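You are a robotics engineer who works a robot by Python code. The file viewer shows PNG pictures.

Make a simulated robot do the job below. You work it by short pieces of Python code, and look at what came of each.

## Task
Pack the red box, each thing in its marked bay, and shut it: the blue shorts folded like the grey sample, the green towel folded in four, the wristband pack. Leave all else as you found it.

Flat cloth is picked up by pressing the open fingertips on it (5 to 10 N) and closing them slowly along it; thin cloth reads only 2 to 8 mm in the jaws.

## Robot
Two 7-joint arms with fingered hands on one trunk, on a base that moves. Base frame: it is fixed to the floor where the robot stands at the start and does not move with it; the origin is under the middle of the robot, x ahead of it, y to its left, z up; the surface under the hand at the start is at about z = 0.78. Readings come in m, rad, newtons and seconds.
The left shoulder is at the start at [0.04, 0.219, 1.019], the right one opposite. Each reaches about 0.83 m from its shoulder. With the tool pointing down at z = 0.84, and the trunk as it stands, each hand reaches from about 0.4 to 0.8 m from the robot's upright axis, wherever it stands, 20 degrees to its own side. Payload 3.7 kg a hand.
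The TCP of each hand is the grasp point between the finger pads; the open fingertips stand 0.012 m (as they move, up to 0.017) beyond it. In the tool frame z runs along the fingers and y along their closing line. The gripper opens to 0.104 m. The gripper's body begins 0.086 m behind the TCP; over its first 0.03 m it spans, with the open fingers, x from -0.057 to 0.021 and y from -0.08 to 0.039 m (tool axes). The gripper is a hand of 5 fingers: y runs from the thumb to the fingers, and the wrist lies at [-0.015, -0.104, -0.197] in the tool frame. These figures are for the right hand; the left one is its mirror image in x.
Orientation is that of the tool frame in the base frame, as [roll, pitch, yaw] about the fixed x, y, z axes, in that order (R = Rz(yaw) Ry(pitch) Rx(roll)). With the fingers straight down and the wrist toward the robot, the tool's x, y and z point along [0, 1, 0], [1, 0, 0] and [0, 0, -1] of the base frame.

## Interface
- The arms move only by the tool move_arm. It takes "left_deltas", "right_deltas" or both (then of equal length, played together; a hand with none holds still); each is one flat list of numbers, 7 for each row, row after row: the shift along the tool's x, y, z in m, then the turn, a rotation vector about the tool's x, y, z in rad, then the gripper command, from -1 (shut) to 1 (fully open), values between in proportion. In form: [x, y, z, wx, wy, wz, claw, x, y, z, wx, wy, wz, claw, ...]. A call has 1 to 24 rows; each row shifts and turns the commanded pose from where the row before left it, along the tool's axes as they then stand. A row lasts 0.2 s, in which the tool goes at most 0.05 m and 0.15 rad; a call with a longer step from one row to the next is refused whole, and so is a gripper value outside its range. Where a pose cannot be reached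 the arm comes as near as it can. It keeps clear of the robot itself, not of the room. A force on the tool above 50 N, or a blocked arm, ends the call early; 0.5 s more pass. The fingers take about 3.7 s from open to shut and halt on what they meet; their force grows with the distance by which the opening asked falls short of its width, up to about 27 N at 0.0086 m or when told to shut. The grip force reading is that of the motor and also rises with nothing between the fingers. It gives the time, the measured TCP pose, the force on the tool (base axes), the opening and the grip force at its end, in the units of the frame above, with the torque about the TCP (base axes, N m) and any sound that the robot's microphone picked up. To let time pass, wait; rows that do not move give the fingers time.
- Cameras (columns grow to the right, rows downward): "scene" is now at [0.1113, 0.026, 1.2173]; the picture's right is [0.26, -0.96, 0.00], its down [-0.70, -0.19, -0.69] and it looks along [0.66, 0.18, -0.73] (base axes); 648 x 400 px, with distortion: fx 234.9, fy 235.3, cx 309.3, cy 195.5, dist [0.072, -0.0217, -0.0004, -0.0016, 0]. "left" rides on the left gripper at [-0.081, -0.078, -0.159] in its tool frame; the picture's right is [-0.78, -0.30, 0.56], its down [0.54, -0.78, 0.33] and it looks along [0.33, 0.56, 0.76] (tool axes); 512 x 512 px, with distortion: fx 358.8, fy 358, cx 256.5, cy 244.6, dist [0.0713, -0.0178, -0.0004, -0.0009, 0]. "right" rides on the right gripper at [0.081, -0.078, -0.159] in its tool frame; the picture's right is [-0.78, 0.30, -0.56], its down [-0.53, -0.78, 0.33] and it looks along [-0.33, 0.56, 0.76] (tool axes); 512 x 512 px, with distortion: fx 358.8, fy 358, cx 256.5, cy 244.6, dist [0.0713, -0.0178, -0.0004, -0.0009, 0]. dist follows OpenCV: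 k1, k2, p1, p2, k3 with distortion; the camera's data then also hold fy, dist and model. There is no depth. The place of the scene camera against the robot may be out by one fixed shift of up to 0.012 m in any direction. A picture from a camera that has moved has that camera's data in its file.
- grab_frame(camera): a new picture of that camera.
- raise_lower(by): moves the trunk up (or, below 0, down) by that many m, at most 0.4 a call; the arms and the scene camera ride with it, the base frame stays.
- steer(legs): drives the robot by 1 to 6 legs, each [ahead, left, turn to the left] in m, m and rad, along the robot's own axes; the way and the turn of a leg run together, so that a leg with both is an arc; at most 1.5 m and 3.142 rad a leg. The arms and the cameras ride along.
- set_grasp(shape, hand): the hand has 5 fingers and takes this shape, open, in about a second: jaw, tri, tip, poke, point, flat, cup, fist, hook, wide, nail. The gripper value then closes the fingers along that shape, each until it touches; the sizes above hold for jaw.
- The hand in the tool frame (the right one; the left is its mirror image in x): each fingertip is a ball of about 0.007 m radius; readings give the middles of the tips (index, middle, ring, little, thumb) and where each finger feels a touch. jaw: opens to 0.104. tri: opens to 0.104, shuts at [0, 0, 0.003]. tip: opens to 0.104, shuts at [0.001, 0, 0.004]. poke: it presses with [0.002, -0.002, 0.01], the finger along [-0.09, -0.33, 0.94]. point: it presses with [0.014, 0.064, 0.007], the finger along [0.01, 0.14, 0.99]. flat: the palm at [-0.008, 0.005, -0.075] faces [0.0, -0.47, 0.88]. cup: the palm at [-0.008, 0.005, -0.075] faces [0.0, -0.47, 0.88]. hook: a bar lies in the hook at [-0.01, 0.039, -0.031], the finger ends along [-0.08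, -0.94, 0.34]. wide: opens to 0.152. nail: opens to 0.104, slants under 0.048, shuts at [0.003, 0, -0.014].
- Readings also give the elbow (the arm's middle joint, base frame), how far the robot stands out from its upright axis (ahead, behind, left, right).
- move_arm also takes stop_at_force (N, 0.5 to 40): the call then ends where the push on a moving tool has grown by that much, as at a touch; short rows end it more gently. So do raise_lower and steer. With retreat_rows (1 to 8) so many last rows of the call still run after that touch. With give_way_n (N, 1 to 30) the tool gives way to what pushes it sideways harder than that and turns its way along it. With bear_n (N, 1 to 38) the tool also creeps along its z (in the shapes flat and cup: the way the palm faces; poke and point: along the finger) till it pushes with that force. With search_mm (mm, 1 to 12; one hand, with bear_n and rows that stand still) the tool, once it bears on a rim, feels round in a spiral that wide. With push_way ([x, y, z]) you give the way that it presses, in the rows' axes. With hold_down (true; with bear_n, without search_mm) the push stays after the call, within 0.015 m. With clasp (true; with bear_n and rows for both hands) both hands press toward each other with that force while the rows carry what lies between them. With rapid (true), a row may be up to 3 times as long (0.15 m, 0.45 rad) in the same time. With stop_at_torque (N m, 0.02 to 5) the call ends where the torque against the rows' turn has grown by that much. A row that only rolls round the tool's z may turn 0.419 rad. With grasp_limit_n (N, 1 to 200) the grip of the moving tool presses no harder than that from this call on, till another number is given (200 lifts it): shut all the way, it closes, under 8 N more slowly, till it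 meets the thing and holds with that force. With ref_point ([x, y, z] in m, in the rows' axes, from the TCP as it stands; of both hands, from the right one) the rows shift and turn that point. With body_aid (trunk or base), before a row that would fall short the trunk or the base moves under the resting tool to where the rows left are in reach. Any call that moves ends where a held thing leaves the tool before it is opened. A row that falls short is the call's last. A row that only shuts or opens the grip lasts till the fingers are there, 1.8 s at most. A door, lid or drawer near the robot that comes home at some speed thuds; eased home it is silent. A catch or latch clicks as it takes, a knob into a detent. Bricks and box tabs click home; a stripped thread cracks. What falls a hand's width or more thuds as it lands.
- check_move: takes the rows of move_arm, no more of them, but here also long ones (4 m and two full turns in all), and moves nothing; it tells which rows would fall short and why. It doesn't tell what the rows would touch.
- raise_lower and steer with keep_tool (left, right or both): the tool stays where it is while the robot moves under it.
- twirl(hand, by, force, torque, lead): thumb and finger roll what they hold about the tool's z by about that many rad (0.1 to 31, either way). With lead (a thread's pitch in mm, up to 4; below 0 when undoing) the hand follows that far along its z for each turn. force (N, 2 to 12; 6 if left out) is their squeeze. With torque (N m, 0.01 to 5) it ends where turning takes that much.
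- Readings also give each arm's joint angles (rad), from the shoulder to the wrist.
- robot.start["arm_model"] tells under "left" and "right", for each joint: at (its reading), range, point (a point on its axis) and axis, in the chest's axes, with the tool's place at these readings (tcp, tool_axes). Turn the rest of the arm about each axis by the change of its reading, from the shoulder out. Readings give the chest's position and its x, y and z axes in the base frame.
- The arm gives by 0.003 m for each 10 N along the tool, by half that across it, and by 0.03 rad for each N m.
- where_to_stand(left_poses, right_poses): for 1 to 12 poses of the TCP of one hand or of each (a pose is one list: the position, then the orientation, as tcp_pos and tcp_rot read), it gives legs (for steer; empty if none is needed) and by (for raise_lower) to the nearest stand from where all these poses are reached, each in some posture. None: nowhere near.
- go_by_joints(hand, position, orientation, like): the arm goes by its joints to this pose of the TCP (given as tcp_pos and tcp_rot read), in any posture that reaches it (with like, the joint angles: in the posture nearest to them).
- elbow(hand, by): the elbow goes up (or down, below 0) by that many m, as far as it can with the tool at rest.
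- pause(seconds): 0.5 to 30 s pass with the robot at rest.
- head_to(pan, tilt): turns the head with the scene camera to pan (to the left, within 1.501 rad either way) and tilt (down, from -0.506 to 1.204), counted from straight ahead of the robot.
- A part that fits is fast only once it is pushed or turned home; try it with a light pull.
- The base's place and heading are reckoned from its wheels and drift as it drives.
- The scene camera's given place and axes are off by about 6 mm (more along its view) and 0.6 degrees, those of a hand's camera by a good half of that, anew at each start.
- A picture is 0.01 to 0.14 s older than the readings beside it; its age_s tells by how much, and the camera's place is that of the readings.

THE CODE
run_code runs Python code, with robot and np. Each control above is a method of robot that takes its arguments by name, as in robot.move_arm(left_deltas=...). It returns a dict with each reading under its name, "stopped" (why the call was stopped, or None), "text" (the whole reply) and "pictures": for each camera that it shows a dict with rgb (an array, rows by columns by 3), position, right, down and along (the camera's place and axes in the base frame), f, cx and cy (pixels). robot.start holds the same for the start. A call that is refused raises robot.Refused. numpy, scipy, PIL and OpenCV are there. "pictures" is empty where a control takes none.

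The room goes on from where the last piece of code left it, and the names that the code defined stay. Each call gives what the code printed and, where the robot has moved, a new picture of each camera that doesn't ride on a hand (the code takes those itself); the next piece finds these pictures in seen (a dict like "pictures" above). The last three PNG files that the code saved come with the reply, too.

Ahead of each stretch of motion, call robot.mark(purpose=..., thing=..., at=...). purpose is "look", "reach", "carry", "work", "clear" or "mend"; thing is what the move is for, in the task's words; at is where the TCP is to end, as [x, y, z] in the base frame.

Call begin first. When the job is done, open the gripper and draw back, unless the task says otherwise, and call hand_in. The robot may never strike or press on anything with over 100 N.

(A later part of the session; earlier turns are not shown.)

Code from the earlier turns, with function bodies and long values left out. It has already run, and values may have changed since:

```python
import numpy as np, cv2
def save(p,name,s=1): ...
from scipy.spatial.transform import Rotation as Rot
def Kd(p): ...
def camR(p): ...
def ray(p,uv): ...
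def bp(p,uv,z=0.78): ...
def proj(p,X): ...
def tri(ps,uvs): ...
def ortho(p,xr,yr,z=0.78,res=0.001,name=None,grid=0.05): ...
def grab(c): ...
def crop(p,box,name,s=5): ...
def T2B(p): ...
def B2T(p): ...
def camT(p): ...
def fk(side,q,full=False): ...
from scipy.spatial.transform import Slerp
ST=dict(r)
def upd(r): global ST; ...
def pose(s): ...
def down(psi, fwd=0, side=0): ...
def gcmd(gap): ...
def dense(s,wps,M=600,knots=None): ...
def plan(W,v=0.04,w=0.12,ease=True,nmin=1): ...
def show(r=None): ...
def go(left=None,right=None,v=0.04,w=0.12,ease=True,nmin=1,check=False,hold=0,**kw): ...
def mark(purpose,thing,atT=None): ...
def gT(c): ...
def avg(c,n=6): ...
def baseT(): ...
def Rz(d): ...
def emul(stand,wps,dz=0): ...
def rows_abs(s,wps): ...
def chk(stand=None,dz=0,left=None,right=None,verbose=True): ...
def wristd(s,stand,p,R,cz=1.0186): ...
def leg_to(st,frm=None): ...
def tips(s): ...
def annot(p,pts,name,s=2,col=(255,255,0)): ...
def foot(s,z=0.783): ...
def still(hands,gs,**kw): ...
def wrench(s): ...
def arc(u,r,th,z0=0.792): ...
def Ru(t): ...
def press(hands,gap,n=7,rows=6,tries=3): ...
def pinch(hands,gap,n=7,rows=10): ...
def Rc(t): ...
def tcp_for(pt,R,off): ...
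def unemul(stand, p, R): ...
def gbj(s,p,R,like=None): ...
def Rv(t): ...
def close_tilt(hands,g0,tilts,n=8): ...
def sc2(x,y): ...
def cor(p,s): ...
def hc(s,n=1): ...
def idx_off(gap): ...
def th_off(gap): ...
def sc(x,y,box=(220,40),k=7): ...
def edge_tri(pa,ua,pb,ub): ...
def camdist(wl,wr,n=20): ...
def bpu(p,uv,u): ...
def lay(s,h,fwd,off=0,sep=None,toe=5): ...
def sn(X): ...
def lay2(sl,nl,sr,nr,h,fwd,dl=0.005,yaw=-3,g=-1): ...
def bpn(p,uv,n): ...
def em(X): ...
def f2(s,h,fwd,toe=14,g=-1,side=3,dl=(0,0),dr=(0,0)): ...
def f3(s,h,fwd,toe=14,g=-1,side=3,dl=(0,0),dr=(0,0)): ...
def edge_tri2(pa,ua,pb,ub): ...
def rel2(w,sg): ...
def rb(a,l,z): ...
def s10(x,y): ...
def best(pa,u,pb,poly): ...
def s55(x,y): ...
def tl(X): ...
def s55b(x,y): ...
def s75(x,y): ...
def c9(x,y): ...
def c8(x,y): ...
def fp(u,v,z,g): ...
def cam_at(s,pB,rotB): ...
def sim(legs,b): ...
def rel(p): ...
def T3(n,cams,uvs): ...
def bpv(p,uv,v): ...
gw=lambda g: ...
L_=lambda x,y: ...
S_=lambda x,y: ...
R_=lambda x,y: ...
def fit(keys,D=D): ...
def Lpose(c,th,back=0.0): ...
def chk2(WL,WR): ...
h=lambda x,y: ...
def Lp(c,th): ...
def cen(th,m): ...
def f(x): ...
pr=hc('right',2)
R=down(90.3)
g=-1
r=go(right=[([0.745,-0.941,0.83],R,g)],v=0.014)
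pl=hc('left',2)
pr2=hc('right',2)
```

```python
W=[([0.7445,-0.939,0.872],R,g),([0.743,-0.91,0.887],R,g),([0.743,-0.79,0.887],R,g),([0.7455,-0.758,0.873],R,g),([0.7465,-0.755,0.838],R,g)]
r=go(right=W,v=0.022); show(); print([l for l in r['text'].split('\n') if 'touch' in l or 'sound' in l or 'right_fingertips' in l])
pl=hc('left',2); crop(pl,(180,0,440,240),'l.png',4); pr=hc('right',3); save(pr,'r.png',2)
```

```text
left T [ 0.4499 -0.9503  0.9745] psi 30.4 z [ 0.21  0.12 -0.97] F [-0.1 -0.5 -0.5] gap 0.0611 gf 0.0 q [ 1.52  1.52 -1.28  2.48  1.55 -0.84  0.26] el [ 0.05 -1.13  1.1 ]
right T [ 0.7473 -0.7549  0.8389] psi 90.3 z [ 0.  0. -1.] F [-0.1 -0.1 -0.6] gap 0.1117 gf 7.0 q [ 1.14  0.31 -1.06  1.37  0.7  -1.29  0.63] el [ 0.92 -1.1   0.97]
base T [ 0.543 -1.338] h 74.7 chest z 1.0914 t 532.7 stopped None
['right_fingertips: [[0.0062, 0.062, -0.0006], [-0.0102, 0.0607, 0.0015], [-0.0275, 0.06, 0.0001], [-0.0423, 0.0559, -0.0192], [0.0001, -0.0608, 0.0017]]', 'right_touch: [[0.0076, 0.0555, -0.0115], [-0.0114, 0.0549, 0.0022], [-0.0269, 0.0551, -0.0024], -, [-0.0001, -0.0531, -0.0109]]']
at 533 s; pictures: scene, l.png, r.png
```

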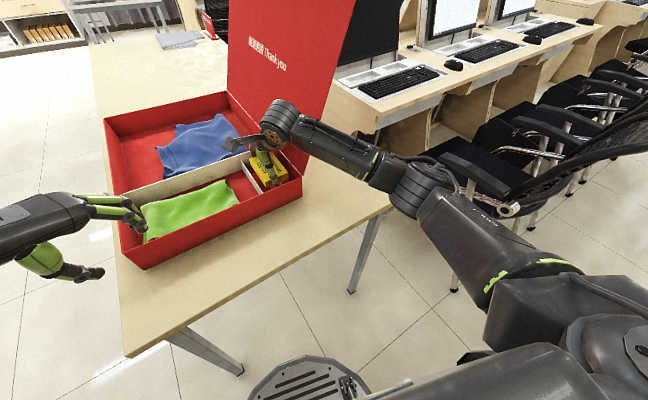

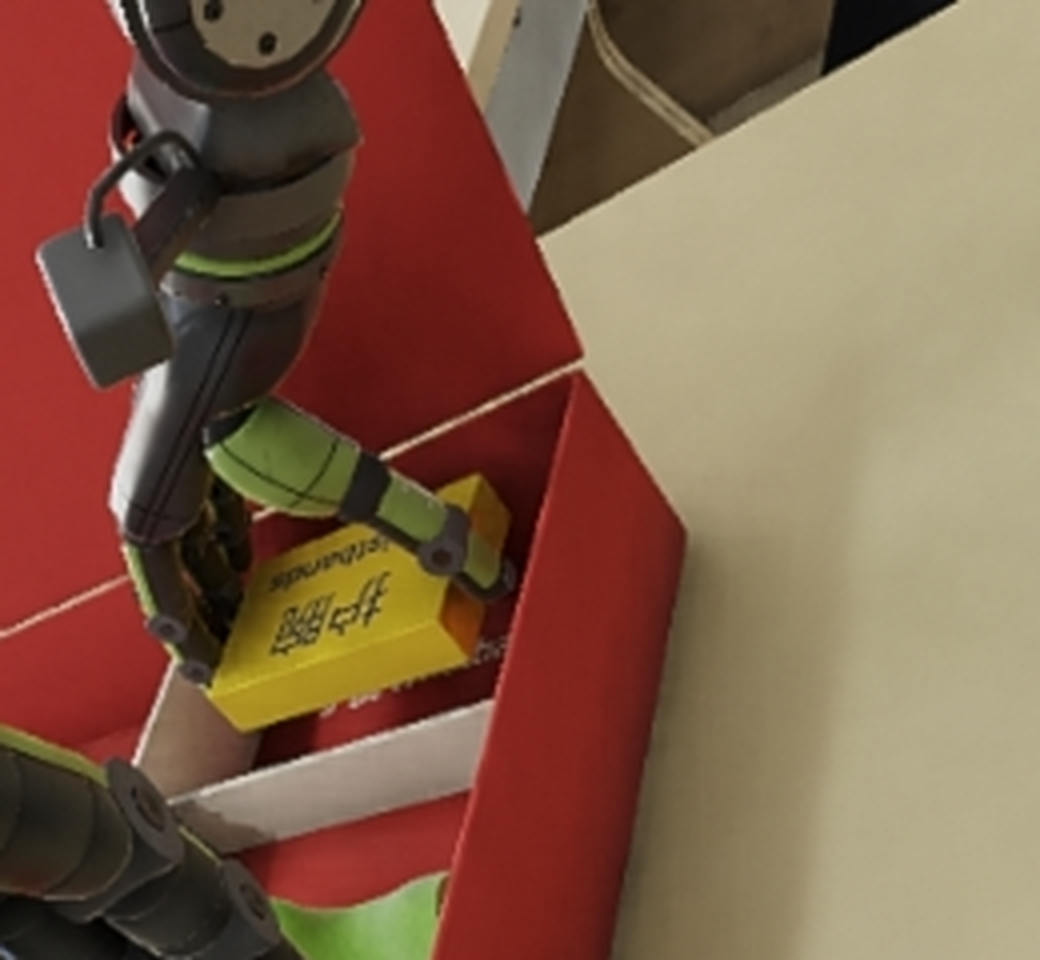

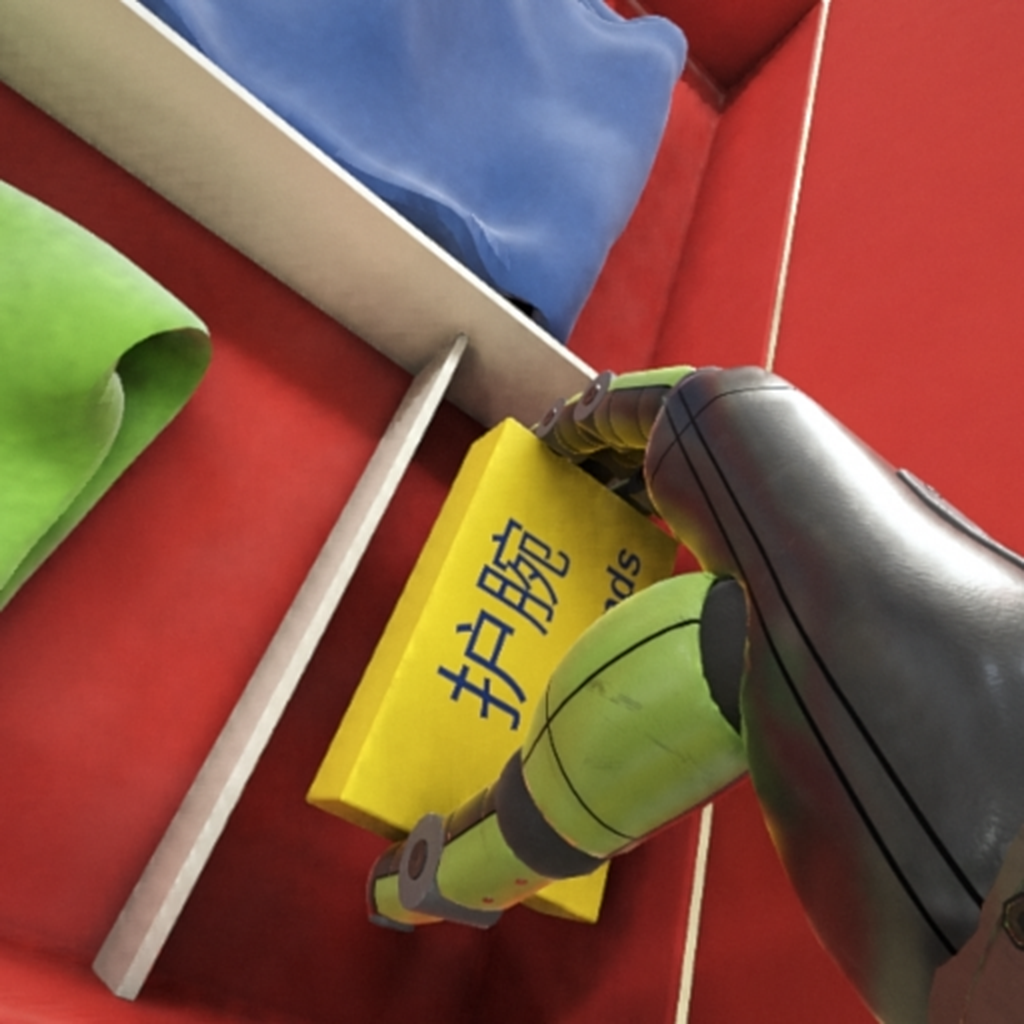

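```python
p,_=pose('right')
a=bp(pr,[h(305,800),h(470,447)],p[2]-0.010); b_=bp(pr,[h(137,997),h(468,340)],0.82); print(a.round(4),b_.round(4))
print('hinge',bp(pr,[h(680,1020),h(768,365)],0.856).round(4))
mark('carry','wristband pack',[0.7465,-0.755,0.793])
r=go(right=[([0.7465,-0.755,0.803],R,g)],v=0.010,stop_at_force=4); show()
if not r['stopped']:
    r=go(right=[([0.7465,-0.755,0.786],R,g)],v=0.004,ease=False,stop_at_force=2.5); show()
print(tips('right').round(4))
pr=hc('right',2); save(pr,'r.png',2)
```

```text
[[ 0.7218 -0.8079  0.8289]
 [ 0.7231 -0.7014  0.8289]] [[ 0.7107 -0.8477  0.82  ]
 [ 0.7097 -0.6571  0.82  ]]
hinge [[ 0.8139 -0.8195  0.856 ]
 [ 0.813  -0.6042  0.856 ]]
left T [ 0.4499 -0.9504  0.9743] psi 30.2 z [ 0.21  0.12 -0.97] F [-0.2 -0.6 -0.5] gap 0.0611 gf 0.1 q [ 1.52  1.52 -1.29  2.49  1.54 -0.84  0.26] el [ 0.05 -1.13  1.1 ]
right T [ 0.7465 -0.7542  0.8031] psi 90.3 z [-0.01 -0.   -1.  ] F [-0.1  0.2 -0.6] gap 0.1117 gf 7.5 q [ 1.1   0.3  -1.1   1.33  0.69 -1.21  0.64] el [ 0.91 -1.11  0.96]
base T [ 0.543 -1.338] h 74.7 chest z 1.0927 t 534.7 stopped None
STOPPED stopped in row 5 (right hand): the force on the tool changed by as much as was asked; the commanded pose now lies on the row's line, as far along as the tool got
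left T [ 0.45   -0.9504  0.9744] psi 30.2 z [ 0.21  0.12 -0.97] F [-0.3 -0.7 -0.5] gap 0.0611 gf 0.1 q [ 1.52  1.52 -1.29  2.48  1.54 -0.84  0.26] el [ 0.05 -1.13  1.1 ]
right T [ 0.7462 -0.7546  0.7941] psi 90.3 z [-0.  0. -1.] F [-0.2  0.1 -0.8] gap 0.1123 gf 7.2 q [ 1.08  0.3  -1.1   1.32  0.66 -1.19  0.64] el [ 0.91 -1.11  0.96]
base T [ 0.543 -1.338] h 74.7 chest z 1.0927 t 536.2 stopped stopped in row 5 (right hand): the force on the tool changed by as much as was asked; the commanded pose now lies on the row's line, as far along as the tool got
[[ 0.7397 -0.6926  0.7948]
 [ 0.7572 -0.6927  0.7928]
 [ 0.7734 -0.6945  0.794 ]
 [ 0.7882 -0.6985  0.8133]
 [ 0.746  -0.8149  0.7933]]
at 536 s; pictures: scene, r.png
```

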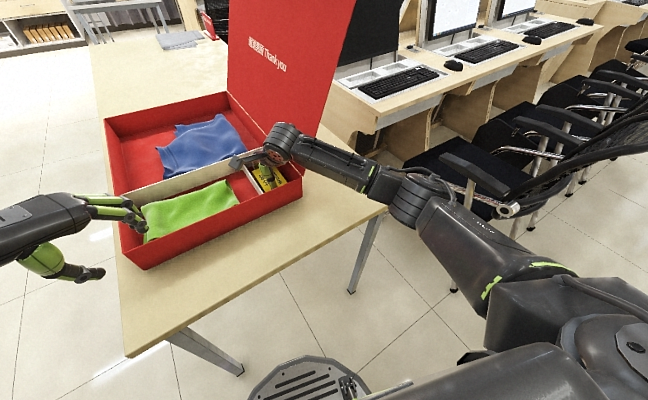

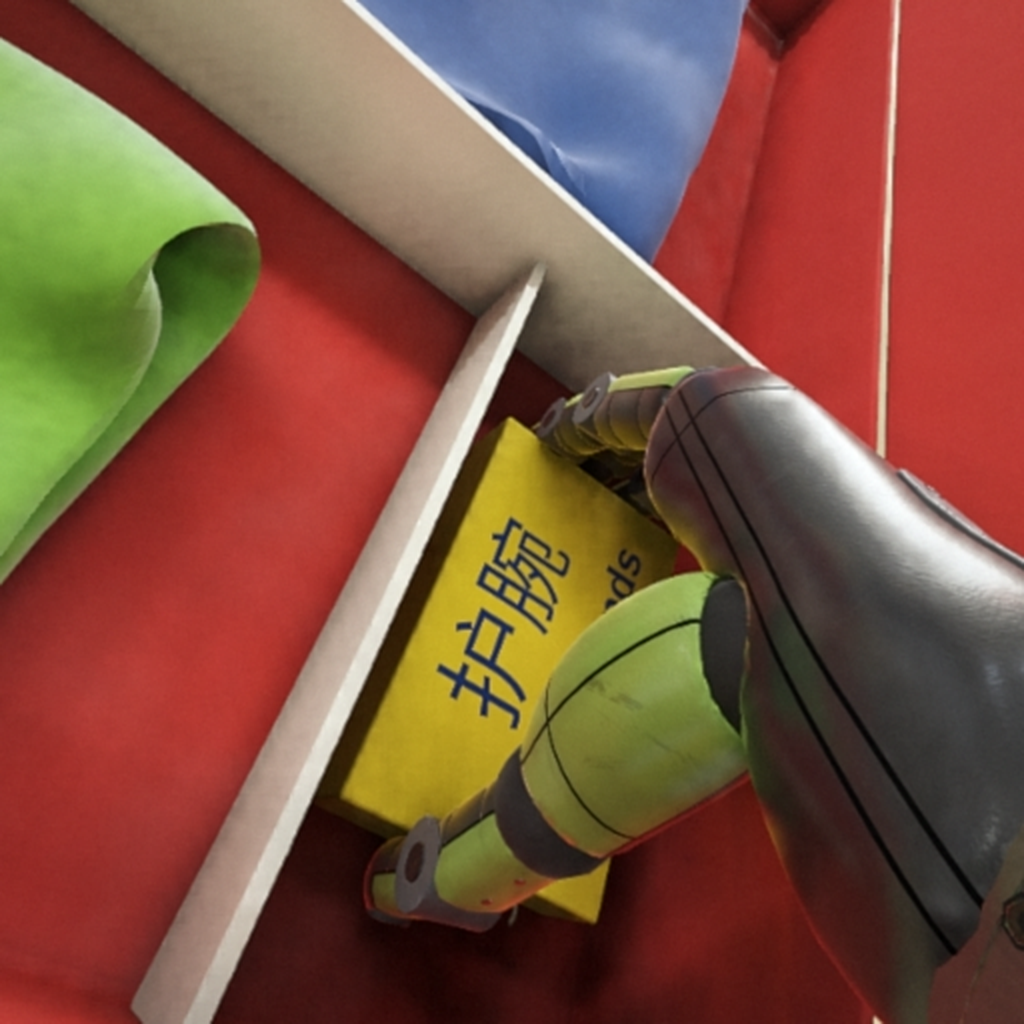

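```python
p,_=pose('right')
mark('clear','wristband pack',[0.73,-0.80,0.93])
r=go(right=[(p+[0,0,-0.0005],R,gw(0.127))],nmin=3,ease=False,hold=2); show(); print(tips('right').round(4))
if ST['right_finger_gap']>0.12:
    r=go(right=[([0.7455,-0.755,0.83],R,gw(0.127)),([0.741,-0.757,0.885],R,gw(0.127)),([0.73,-0.80,0.93],R,gw(0.127))],v=0.022); show()
pr=hc('right',3); save(pr,'r.png',2)
```

```text
left T [ 0.4499 -0.9504  0.9745] psi 30.4 z [ 0.21  0.12 -0.97] F [-0.2 -0.6 -0.5] gap 0.0611 gf 0.0 q [ 1.52  1.52 -1.29  2.48  1.54 -0.84  0.26] el [ 0.05 -1.13  1.1 ]
right T [ 0.7461 -0.7547  0.7937] psi 90.3 z [-0.  0. -1.] F [-0.2  0.4 -0.4] gap 0.1264 gf 0.0 q [ 1.08  0.3  -1.1   1.32  0.66 -1.19  0.64] el [ 0.91 -1.11  0.96]
base T [ 0.543 -1.338] h 74.7 chest z 1.0927 t 538.0 stopped None
[[ 0.7399 -0.6847  0.7982]
 [ 0.757  -0.6834  0.7968]
 [ 0.773  -0.6838  0.8001]
 [ 0.7892 -0.6896  0.8186]
 [ 0.7461 -0.8258  0.799 ]]
left T [ 0.4499 -0.9504  0.9744] psi 30.2 z [ 0.21  0.12 -0.97] F [-0.3 -0.7 -0.6] gap 0.0611 gf 0.1 q [ 1.51  1.52 -1.29  2.48  1.54 -0.84  0.26] el [ 0.05 -1.13  1.1 ]
right T [ 0.7294 -0.7996  0.9296] psi 90.1 z [ 0.01 -0.   -1.  ] F [-0.  -0.2 -0.3] gap 0.1264 gf 0.1 q [ 1.25  0.35 -1.01  1.6   0.79 -1.54  0.74] el [ 0.93 -1.1   1.01]
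base T [ 0.543 -1.338] h 74.7 chest z 1.0931 t 540.3 stopped None
at 540 s; pictures: scene, r.png
```

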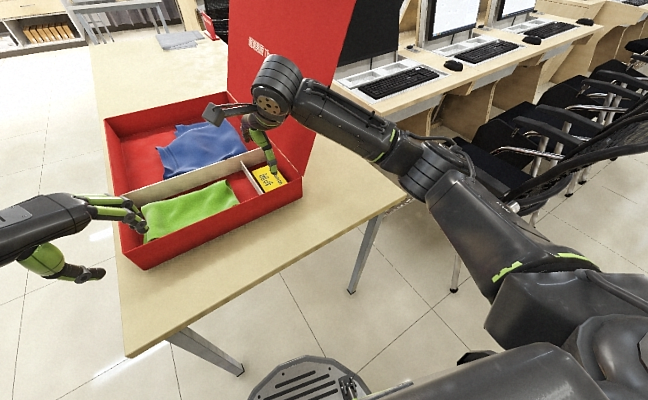

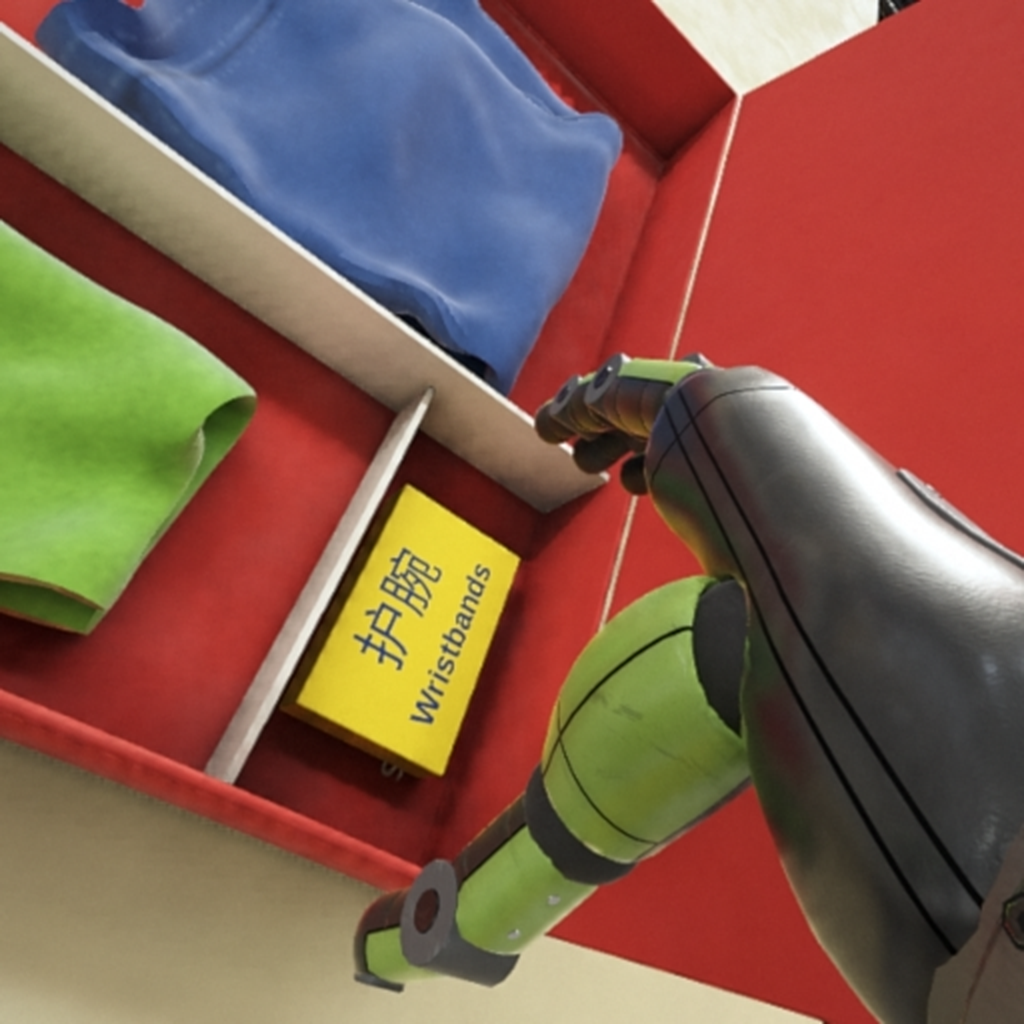

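```python
ps=avg('scene',8); pl=hc('left',3)
crop(ps,(95,85,310,280),'s.png',5)
crop(pr,(0,90,150,330),'r.png',4)
crop(pl,(200,190,330,380),'l.png',5)
```

```text
at 540 s; pictures: s.png, r.png, l.png
```

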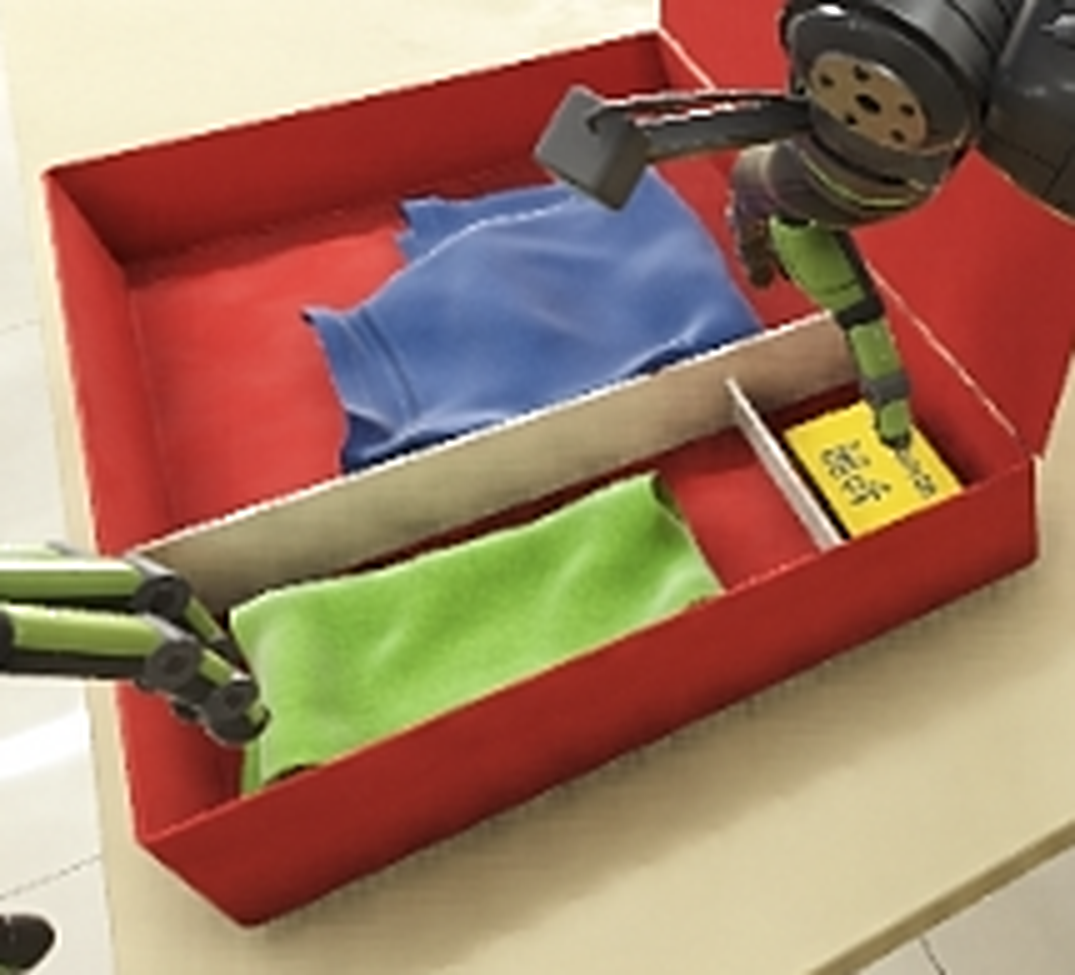

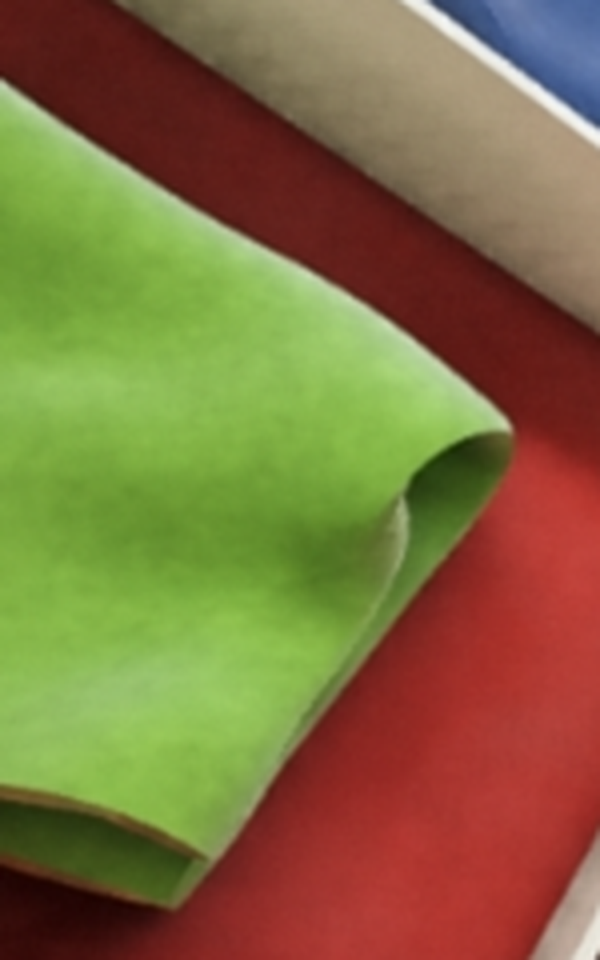

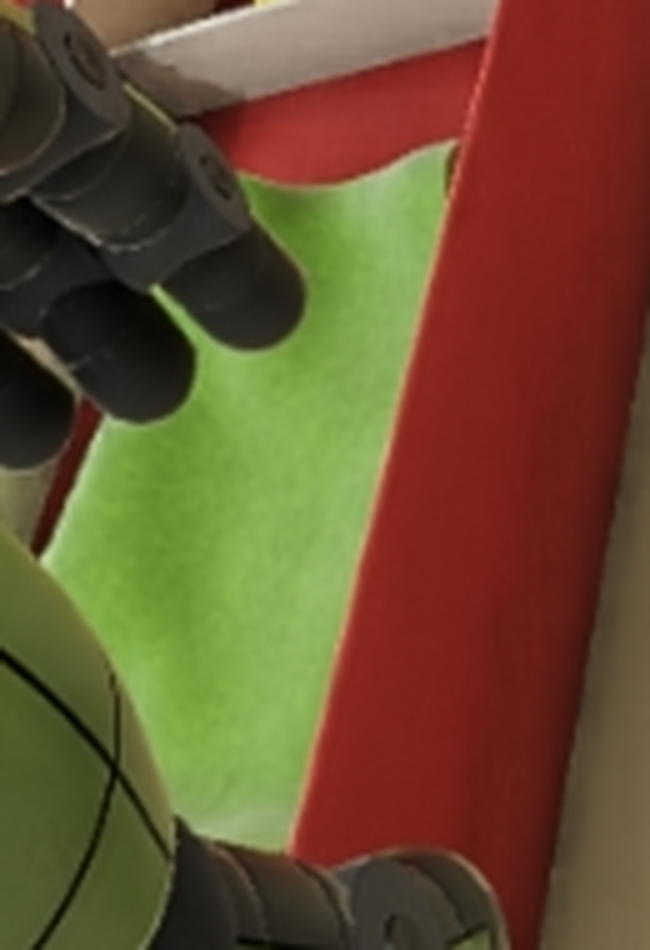

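```python
mark('look','red box lid')
r=upd(robot.head_to(pan=-0.15,tilt=0.52))
ps=avg('scene',10); save(ps,'s.png',2)
```

```text
at 542 s; pictures: scene, s.png
```

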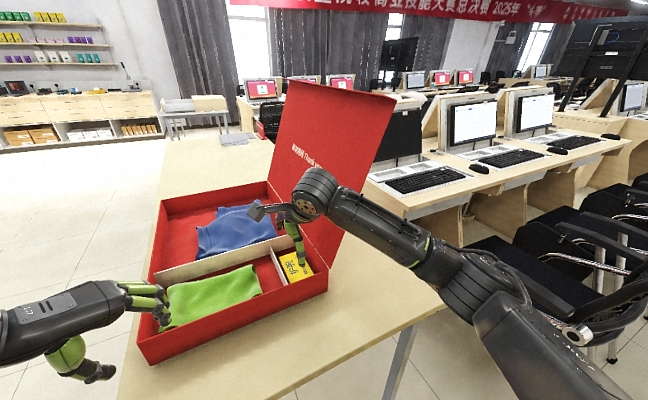

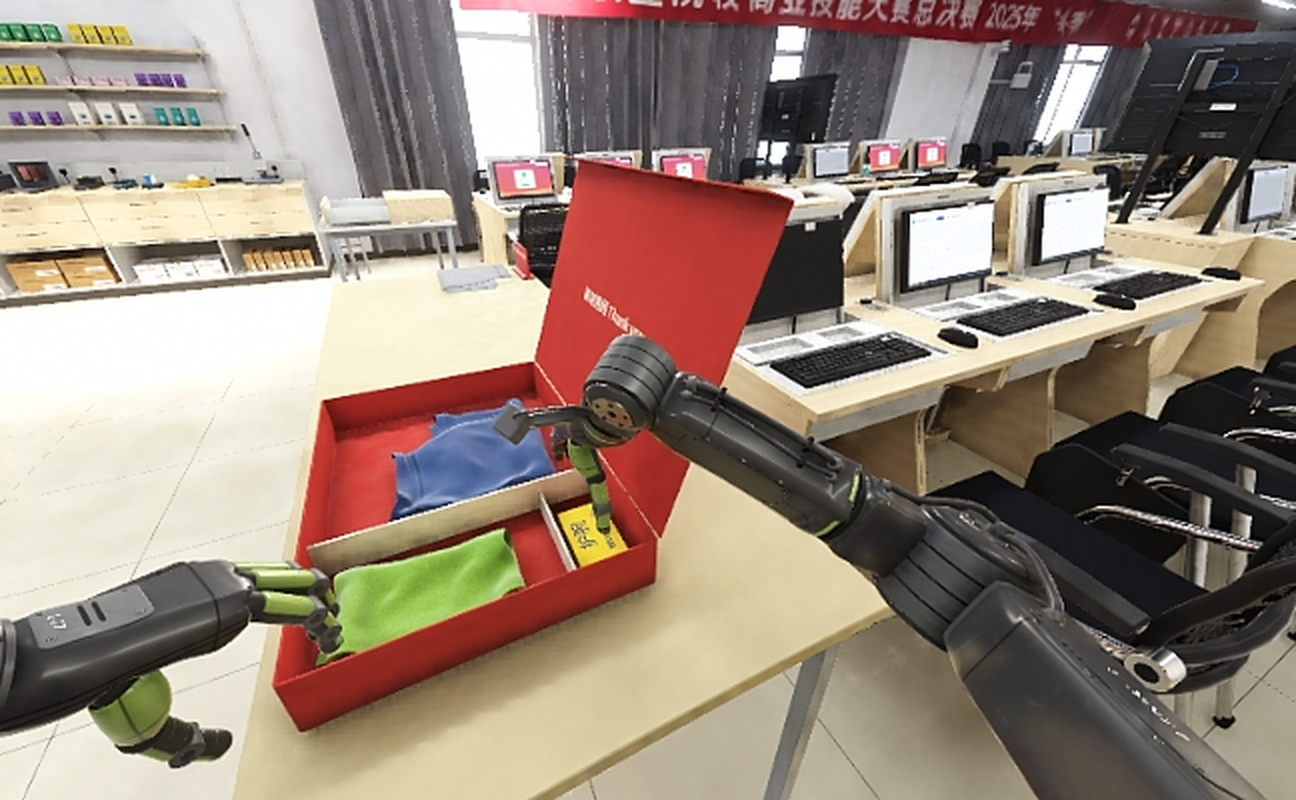

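```python
ps=avg('scene',16)
crop(ps,(275,65,410,125),'s.png',9)
h=lambda x,y:(x/2-.25,y/2-.25)
print('rim',bp(ps,[h(275,685),h(657,538),h(533,362),h(322,401)],0.856).round(3).tolist())
print('bot',bp(ps,[h(301,732),h(656,581)],0.78).round(3).tolist())
print('lid right edge',bpv(ps,[h(660,537),h(735,355),h(795,200),h(778,194)],-0.848).round(3).tolist())
for v in (-0.27,-0.28): print('lid left',bpv(ps,[h(535,362),h(581,163),h(571,158)],v).round(3).tolist())
print(ps['position'])
import os; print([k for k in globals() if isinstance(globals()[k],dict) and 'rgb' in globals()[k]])
```

```text
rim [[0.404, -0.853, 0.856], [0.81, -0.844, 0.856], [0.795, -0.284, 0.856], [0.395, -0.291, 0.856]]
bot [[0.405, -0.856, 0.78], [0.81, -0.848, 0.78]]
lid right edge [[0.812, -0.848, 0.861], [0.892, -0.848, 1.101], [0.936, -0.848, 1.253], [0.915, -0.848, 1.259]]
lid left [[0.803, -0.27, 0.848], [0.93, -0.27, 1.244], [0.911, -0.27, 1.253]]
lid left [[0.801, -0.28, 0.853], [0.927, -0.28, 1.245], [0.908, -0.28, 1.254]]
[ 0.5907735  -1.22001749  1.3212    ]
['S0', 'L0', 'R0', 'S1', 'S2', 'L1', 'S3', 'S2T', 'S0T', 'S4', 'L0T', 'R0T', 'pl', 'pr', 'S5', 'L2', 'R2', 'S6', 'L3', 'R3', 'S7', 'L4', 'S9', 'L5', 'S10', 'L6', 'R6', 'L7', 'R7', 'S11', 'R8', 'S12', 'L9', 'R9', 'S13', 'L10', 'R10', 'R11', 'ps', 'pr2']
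at 542 s; pictures: s.png
```

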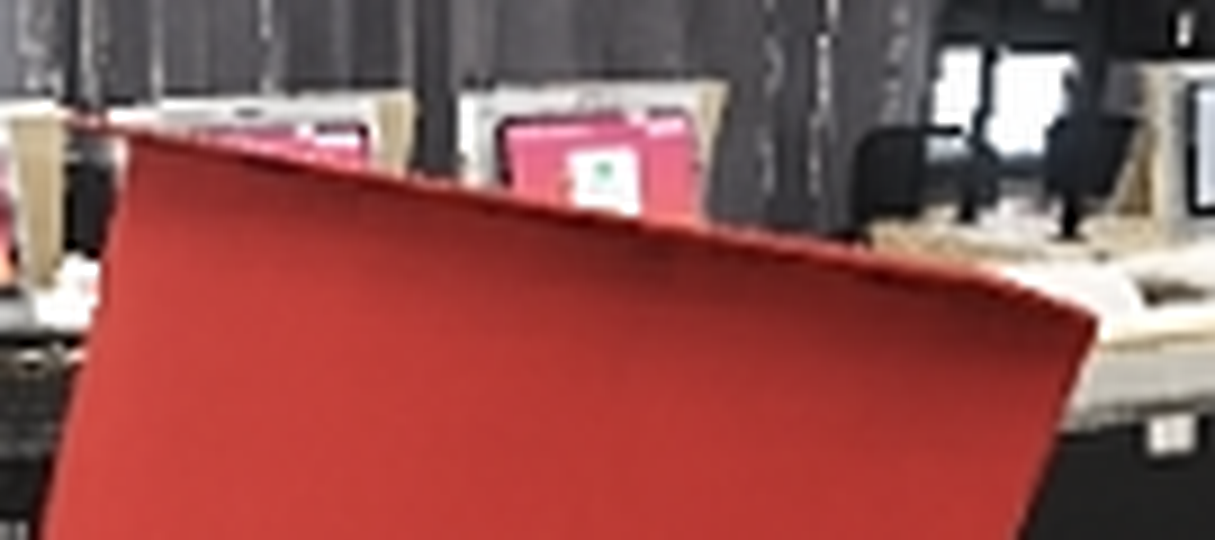

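```python
H=np.array([0.8135,-0.848,0.858])
def lidfr(phi):
    f=np.radians(phi); return np.array([-np.cos(f),0,np.sin(f)]),np.array([np.sin(f),0,np.cos(f)])
def lidpose(phi,r=0.31,d=0.022,nn=0.0,yaw=20,t=18):
    er,n=lidfr(phi); ev=np.array([0,1.,0]); a=ev*np.cos(np.radians(yaw))+er*np.sin(np.radians(yaw)); tt=np.radians(t)
    z=a*np.cos(tt)-n*np.sin(tt); y=n*np.cos(tt)+a*np.sin(tt); x=np.cross(y,z)
    return H+r*er+d*ev+nn*n,np.array([x,y,z]).T
def ckR(W,WL=None):
    b=rows_abs('right',W); kw=dict(right_deltas=b.ravel().tolist())
    if WL is not None:
        a=rows_abs('left',WL); kw['left_deltas']=np.r_[a,np.zeros((len(b)-len(a),7))].ravel().tolist()
    try: t=robot.check_move(**kw)['text']
    except robot.Refused as e: t='REF '+str(e)
    print('\n'.join(l for l in t.split('\n') if 'fingertips at' not in l))
p0,R0=pose('right')
WLp=[([0.36,-0.92,0.96],down(40,14),0),([0.26,-0.90,0.93],down(50,15),0)]
for yaw in (0,15,30):
    pp,Rp=lidpose(107.3,d=-0.035,yaw=yaw); sl=Slerp([0,1],Rot.from_matrix([R0,Rp]))
    print(yaw,np.degrees(Rot.from_matrix(R0.T@Rp).magnitude()).round(0),pp.round(3))
    W=[([0.73,-0.85,0.985],sl(0.2).as_matrix()),([0.76,-0.87,1.06],sl(0.5).as_matrix()),([0.82,-0.885,1.125],sl(0.82).as_matrix()),(pp,Rp),lidpose(107.3,yaw=yaw)]
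    W+=[lidpose(f,yaw=np.interp(f,[0,107],[25,yaw])) for f in (95,80,65,50,35,20,10,3)]
    print([wristd('right',baseT(),w[0],w[1],1.093)[0] for w in W])
    ckR(W,WLp)
```

```text
0 123.0 [ 0.906 -0.883  1.154]
[np.float64(0.37), np.float64(0.303), np.float64(0.263), np.float64(0.279), np.float64(0.332), np.float64(0.319), np.float64(0.317), np.float64(0.332), np.float64(0.357), np.float64(0.387), np.float64(0.42), np.float64(0.441), np.float64(0.456)]
every row is in reach
15 131.0 [ 0.906 -0.883  1.154]
[np.float64(0.361), np.float64(0.289), np.float64(0.255), np.float64(0.279), np.float64(0.333), np.float64(0.326), np.float64(0.328), np.float64(0.341), np.float64(0.364), np.float64(0.392), np.float64(0.422), np.float64(0.442), np.float64(0.456)]
every row is in reach
30 140.0 [ 0.906 -0.883  1.154]
[np.float64(0.354), np.float64(0.282), np.float64(0.268), np.float64(0.303), np.float64(0.358), np.float64(0.351), np.float64(0.35), np.float64(0.359), np.float64(0.375), np.float64(0.398), np.float64(0.424), np.float64(0.443), np.float64(0.456)]
every row is in reach
at 542 s; pictures: scene
```

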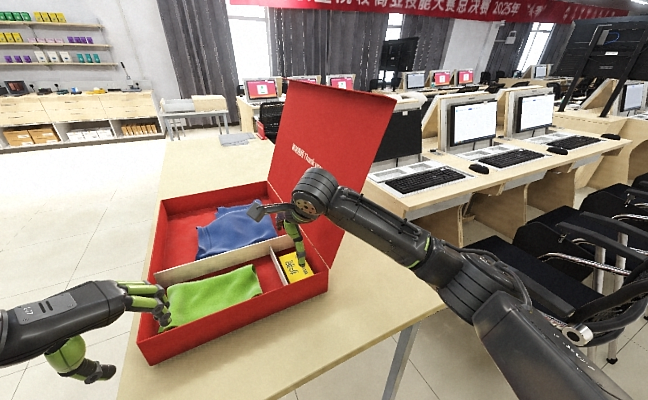

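```python
yaw0=12
pp,Rp=lidpose(107.3,d=-0.04,yaw=yaw0); sl=Slerp([0,1],Rot.from_matrix([R0,Rp]))
WR=[([0.728,-0.85,0.985],sl(0.2).as_matrix(),gw(0.10)),([0.75,-0.875,1.06],sl(0.5).as_matrix(),gw(0.075)),([0.815,-0.895,1.125],sl(0.82).as_matrix(),gw(0.055)),(pp,Rp,gw(0.045))]
WL=[([0.42,-0.94,0.97],down(33,14),gcmd(0.06)),([0.36,-0.92,0.96],down(40,14),gcmd(0.06)),([0.30,-0.905,0.945],down(46,15),gcmd(0.06)),([0.26,-0.90,0.93],down(50,15),gcmd(0.06))]
def handpts(gap):
    y=gap/2+0.007
    return np.array([[0.006,y,0.003],[-0.011,y,0.004],[-0.028,y,0],[-0.043,y,-0.016],[0,-y,0.003],[-0.011,0.035+gap*0.3,-0.03],[-0.05,0.03+gap*0.25,-0.04],[-0.05,0.03,-0.08],[0.015,0.03,-0.08],[0.081,-0.078,-0.159]])
rows=plan({'right':WR,'left':WL},0.04,0.12,True,1)['right']; p,R=pose('right'); er,n=lidfr(107.3); out=[]
for rw in rows:
    p=p+R@rw[:3]; R=R@Rot.from_rotvec(rw[3:6]).as_matrix(); P=p+handpts((rw[6]+1)*0.076+0.015)@R.T-H
    out.append(np.hypot(P@n,np.minimum(P[:,1],0)).min())
print(np.round(out,3))
go(left=WL,right=WR,check=True)
if min(out)>0.018:
    mark('reach','red box lid',pp)
    r=go(left=WL,right=WR,v=0.04,w=0.12); show(); print(tips('right').round(3))
    pr=hc('right',3); pl=hc('left',2); ps=avg('scene',4); save(pr,'r.png',2); save(pl,'l.png',2); crop(ps,(270,60,480,260),'s.png',5)
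```

```text
[0.066 0.064 0.062 0.06  0.059 0.056 0.053 0.049 0.046 0.046 0.047 0.05
 0.053 0.052 0.051 0.048 0.04  0.03  0.026 0.035 0.041]
21 rows; every row is in reach
left fingertips at the last pose, as now bent (base frame): [[0.475, -0.791, 0.936], [0.459, -0.783, 0.936], [0.445, -0.775, 0.94], [0.431, -0.77, 0.953], [0.436, -0.852, 0.918]]
right fingertips at the last pose, as now bent (base frame): [[1.142, -0.636, 1.143], [1.137, -0.633, 1.127], [1.133, -0.634, 1.111], [1.134, -0.65, 1.091], [1.022, -0.707, 1.168]]
left T [ 0.26   -0.9004  0.9306] psi 50.0 z [ 0.17  0.2  -0.96] F [-0.2 -0.4 -0.4] gap 0.0611 gf 0.1 q [ 1.47  2.   -1.5   2.24  1.84 -0.64 -0.32] el [ 0.03 -1.27  1.11]
right T [ 0.9058 -0.8891  1.1541] psi 18.4 z [-0.24  0.93  0.28] F [-0.2  0.1 -0.2] gap 0.0443 gf 0.1 q [ 0.53  0.37 -0.12  2.36 -0.06 -1.24  2.32] el [ 0.92 -1.22  0.85]
base T [ 0.543 -1.338] h 74.7 chest z 1.0935 t 546.3 stopped None
[[ 0.934 -0.878  1.154]
 [ 0.929 -0.874  1.138]
 [ 0.925 -0.874  1.121]
 [ 0.927 -0.881  1.103]
 [ 0.878 -0.896  1.162]]
at 546 s; pictures: scene, r.png, l.png, s.png
```

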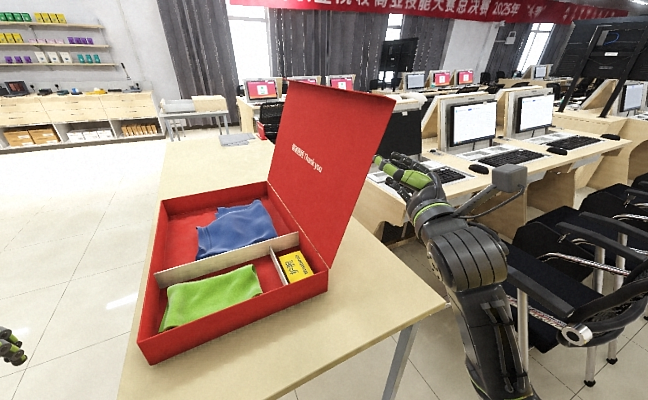

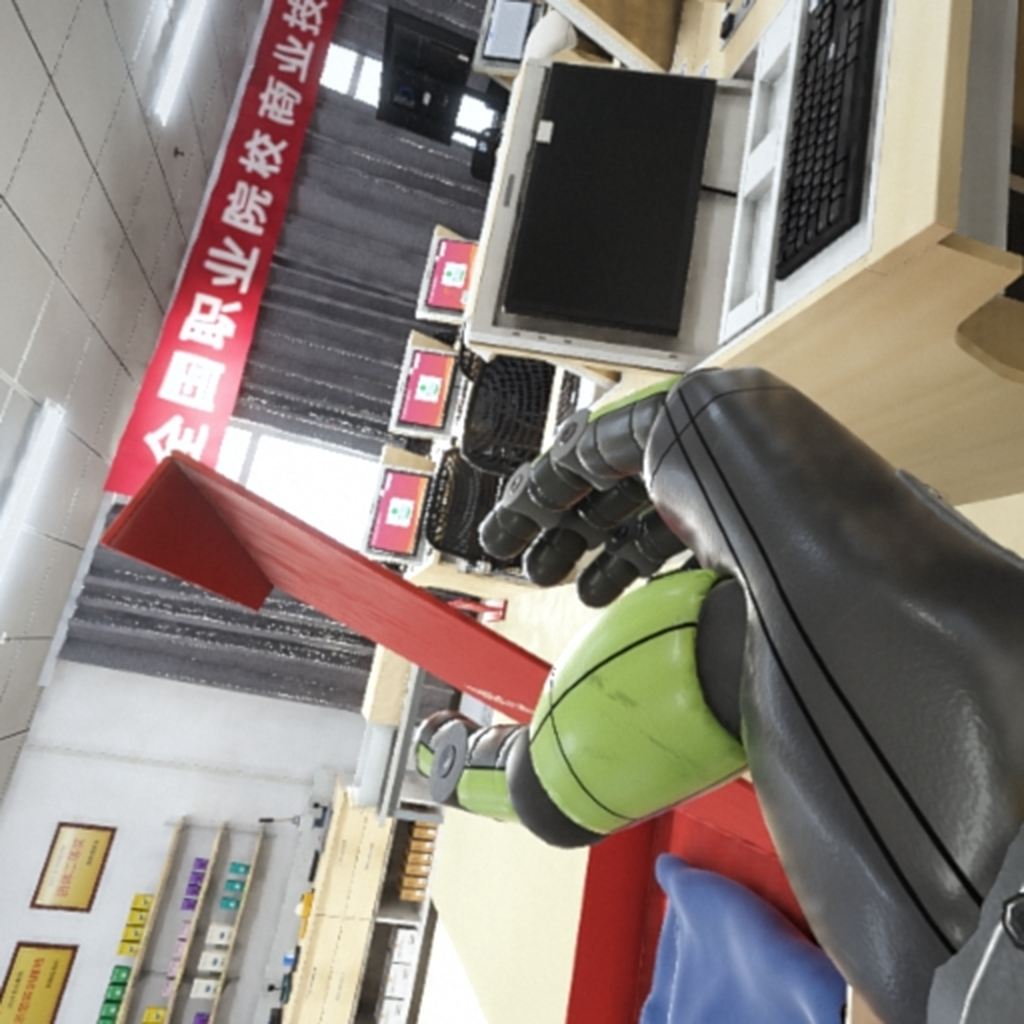

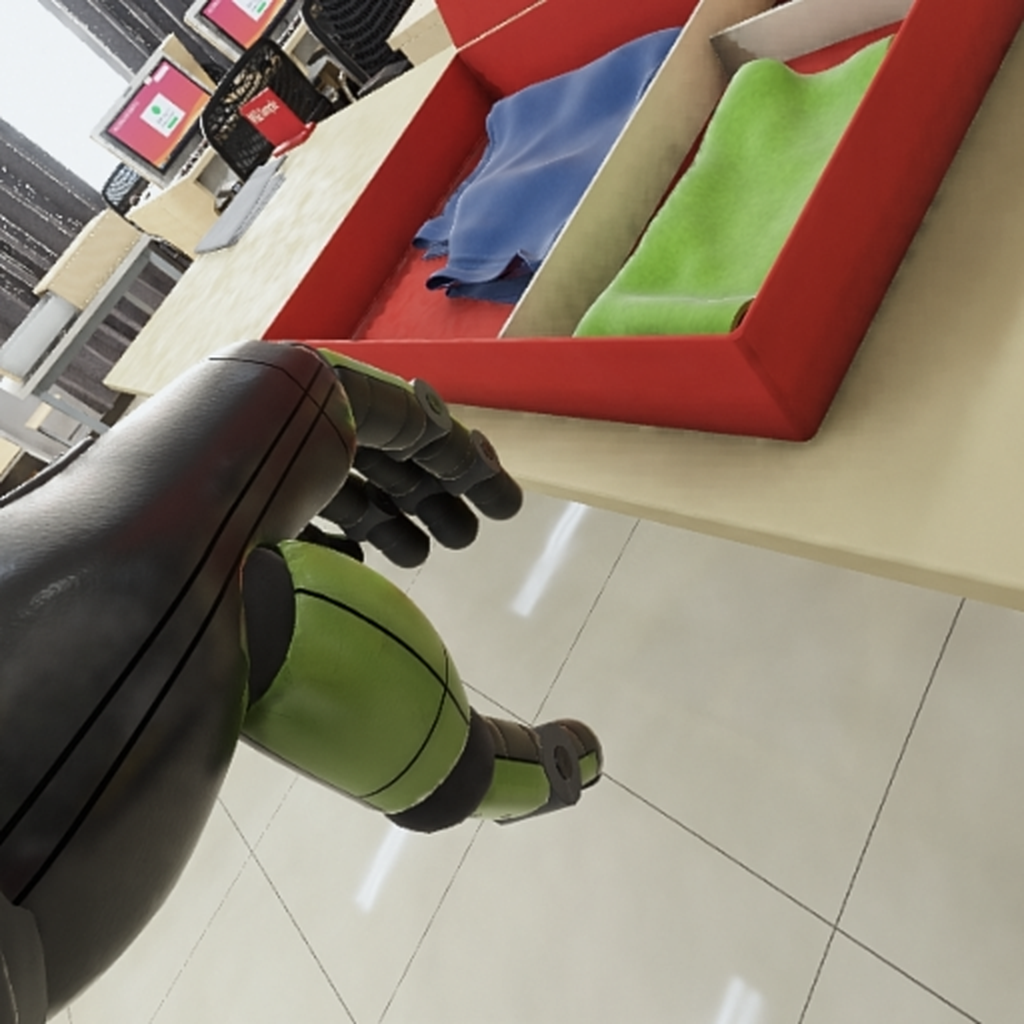

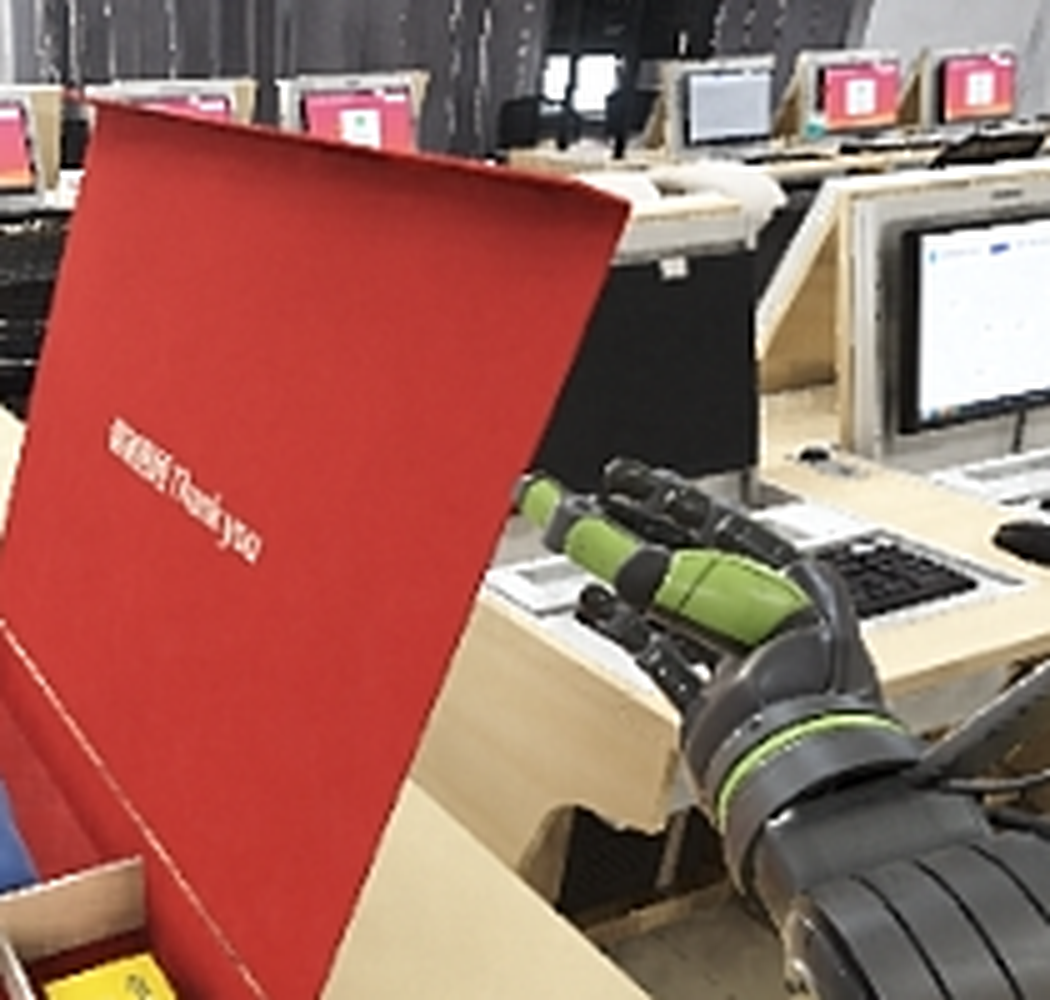

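```python
er,n=lidfr(107.3)
for v in (-0.848,):
    P=bpv(pr,[h(177,450),h(360,554),h(550,665),h(102,543),h(750,783)],v); print(P.round(4)); print('r',((P-H)@er).round(4),'n',((P-H)@n).round(4))
P=bpv(pr,[h(275,585),h(259,611),h(400,657),h(528,724)],-0.283); print(P.round(4)); print('r',((P-H)@er).round(4),'n',((P-H)@n).round(4))
print(tri([pr,ps],[[h(177,450)],[(270+630/5-.5,60+203/5-.5)]]))
crop(pr,(40,210,300,400),'r.png',4)
```

```text
[[ 0.9419 -0.848   1.2503]
 [ 0.9227 -0.848   1.1913]
 [ 0.9003 -0.848   1.1236]
 [ 0.9109 -0.848   1.2614]
 [ 0.8752 -0.848   1.047 ]]
r [0.4127 0.3507 0.2794 0.4141 0.1988] n [ 0.0059  0.0051  0.0039 -0.027   0.0027]
[[ 0.9352 -0.283   1.247 ]
 [ 0.9065 -0.283   1.2554]
 [ 0.8862 -0.283   1.1043]
 [ 0.8411 -0.283   0.9508]]
r [0.4076 0.407  0.2568 0.0968] n [ 0.0005 -0.0294 -0.0039 -0.0012]
(array([ 0.94356454, -0.83713248,  1.25191247]), [0.0008520379033270717, 0.0008520379033272515])
at 546 s; pictures: r.png
```

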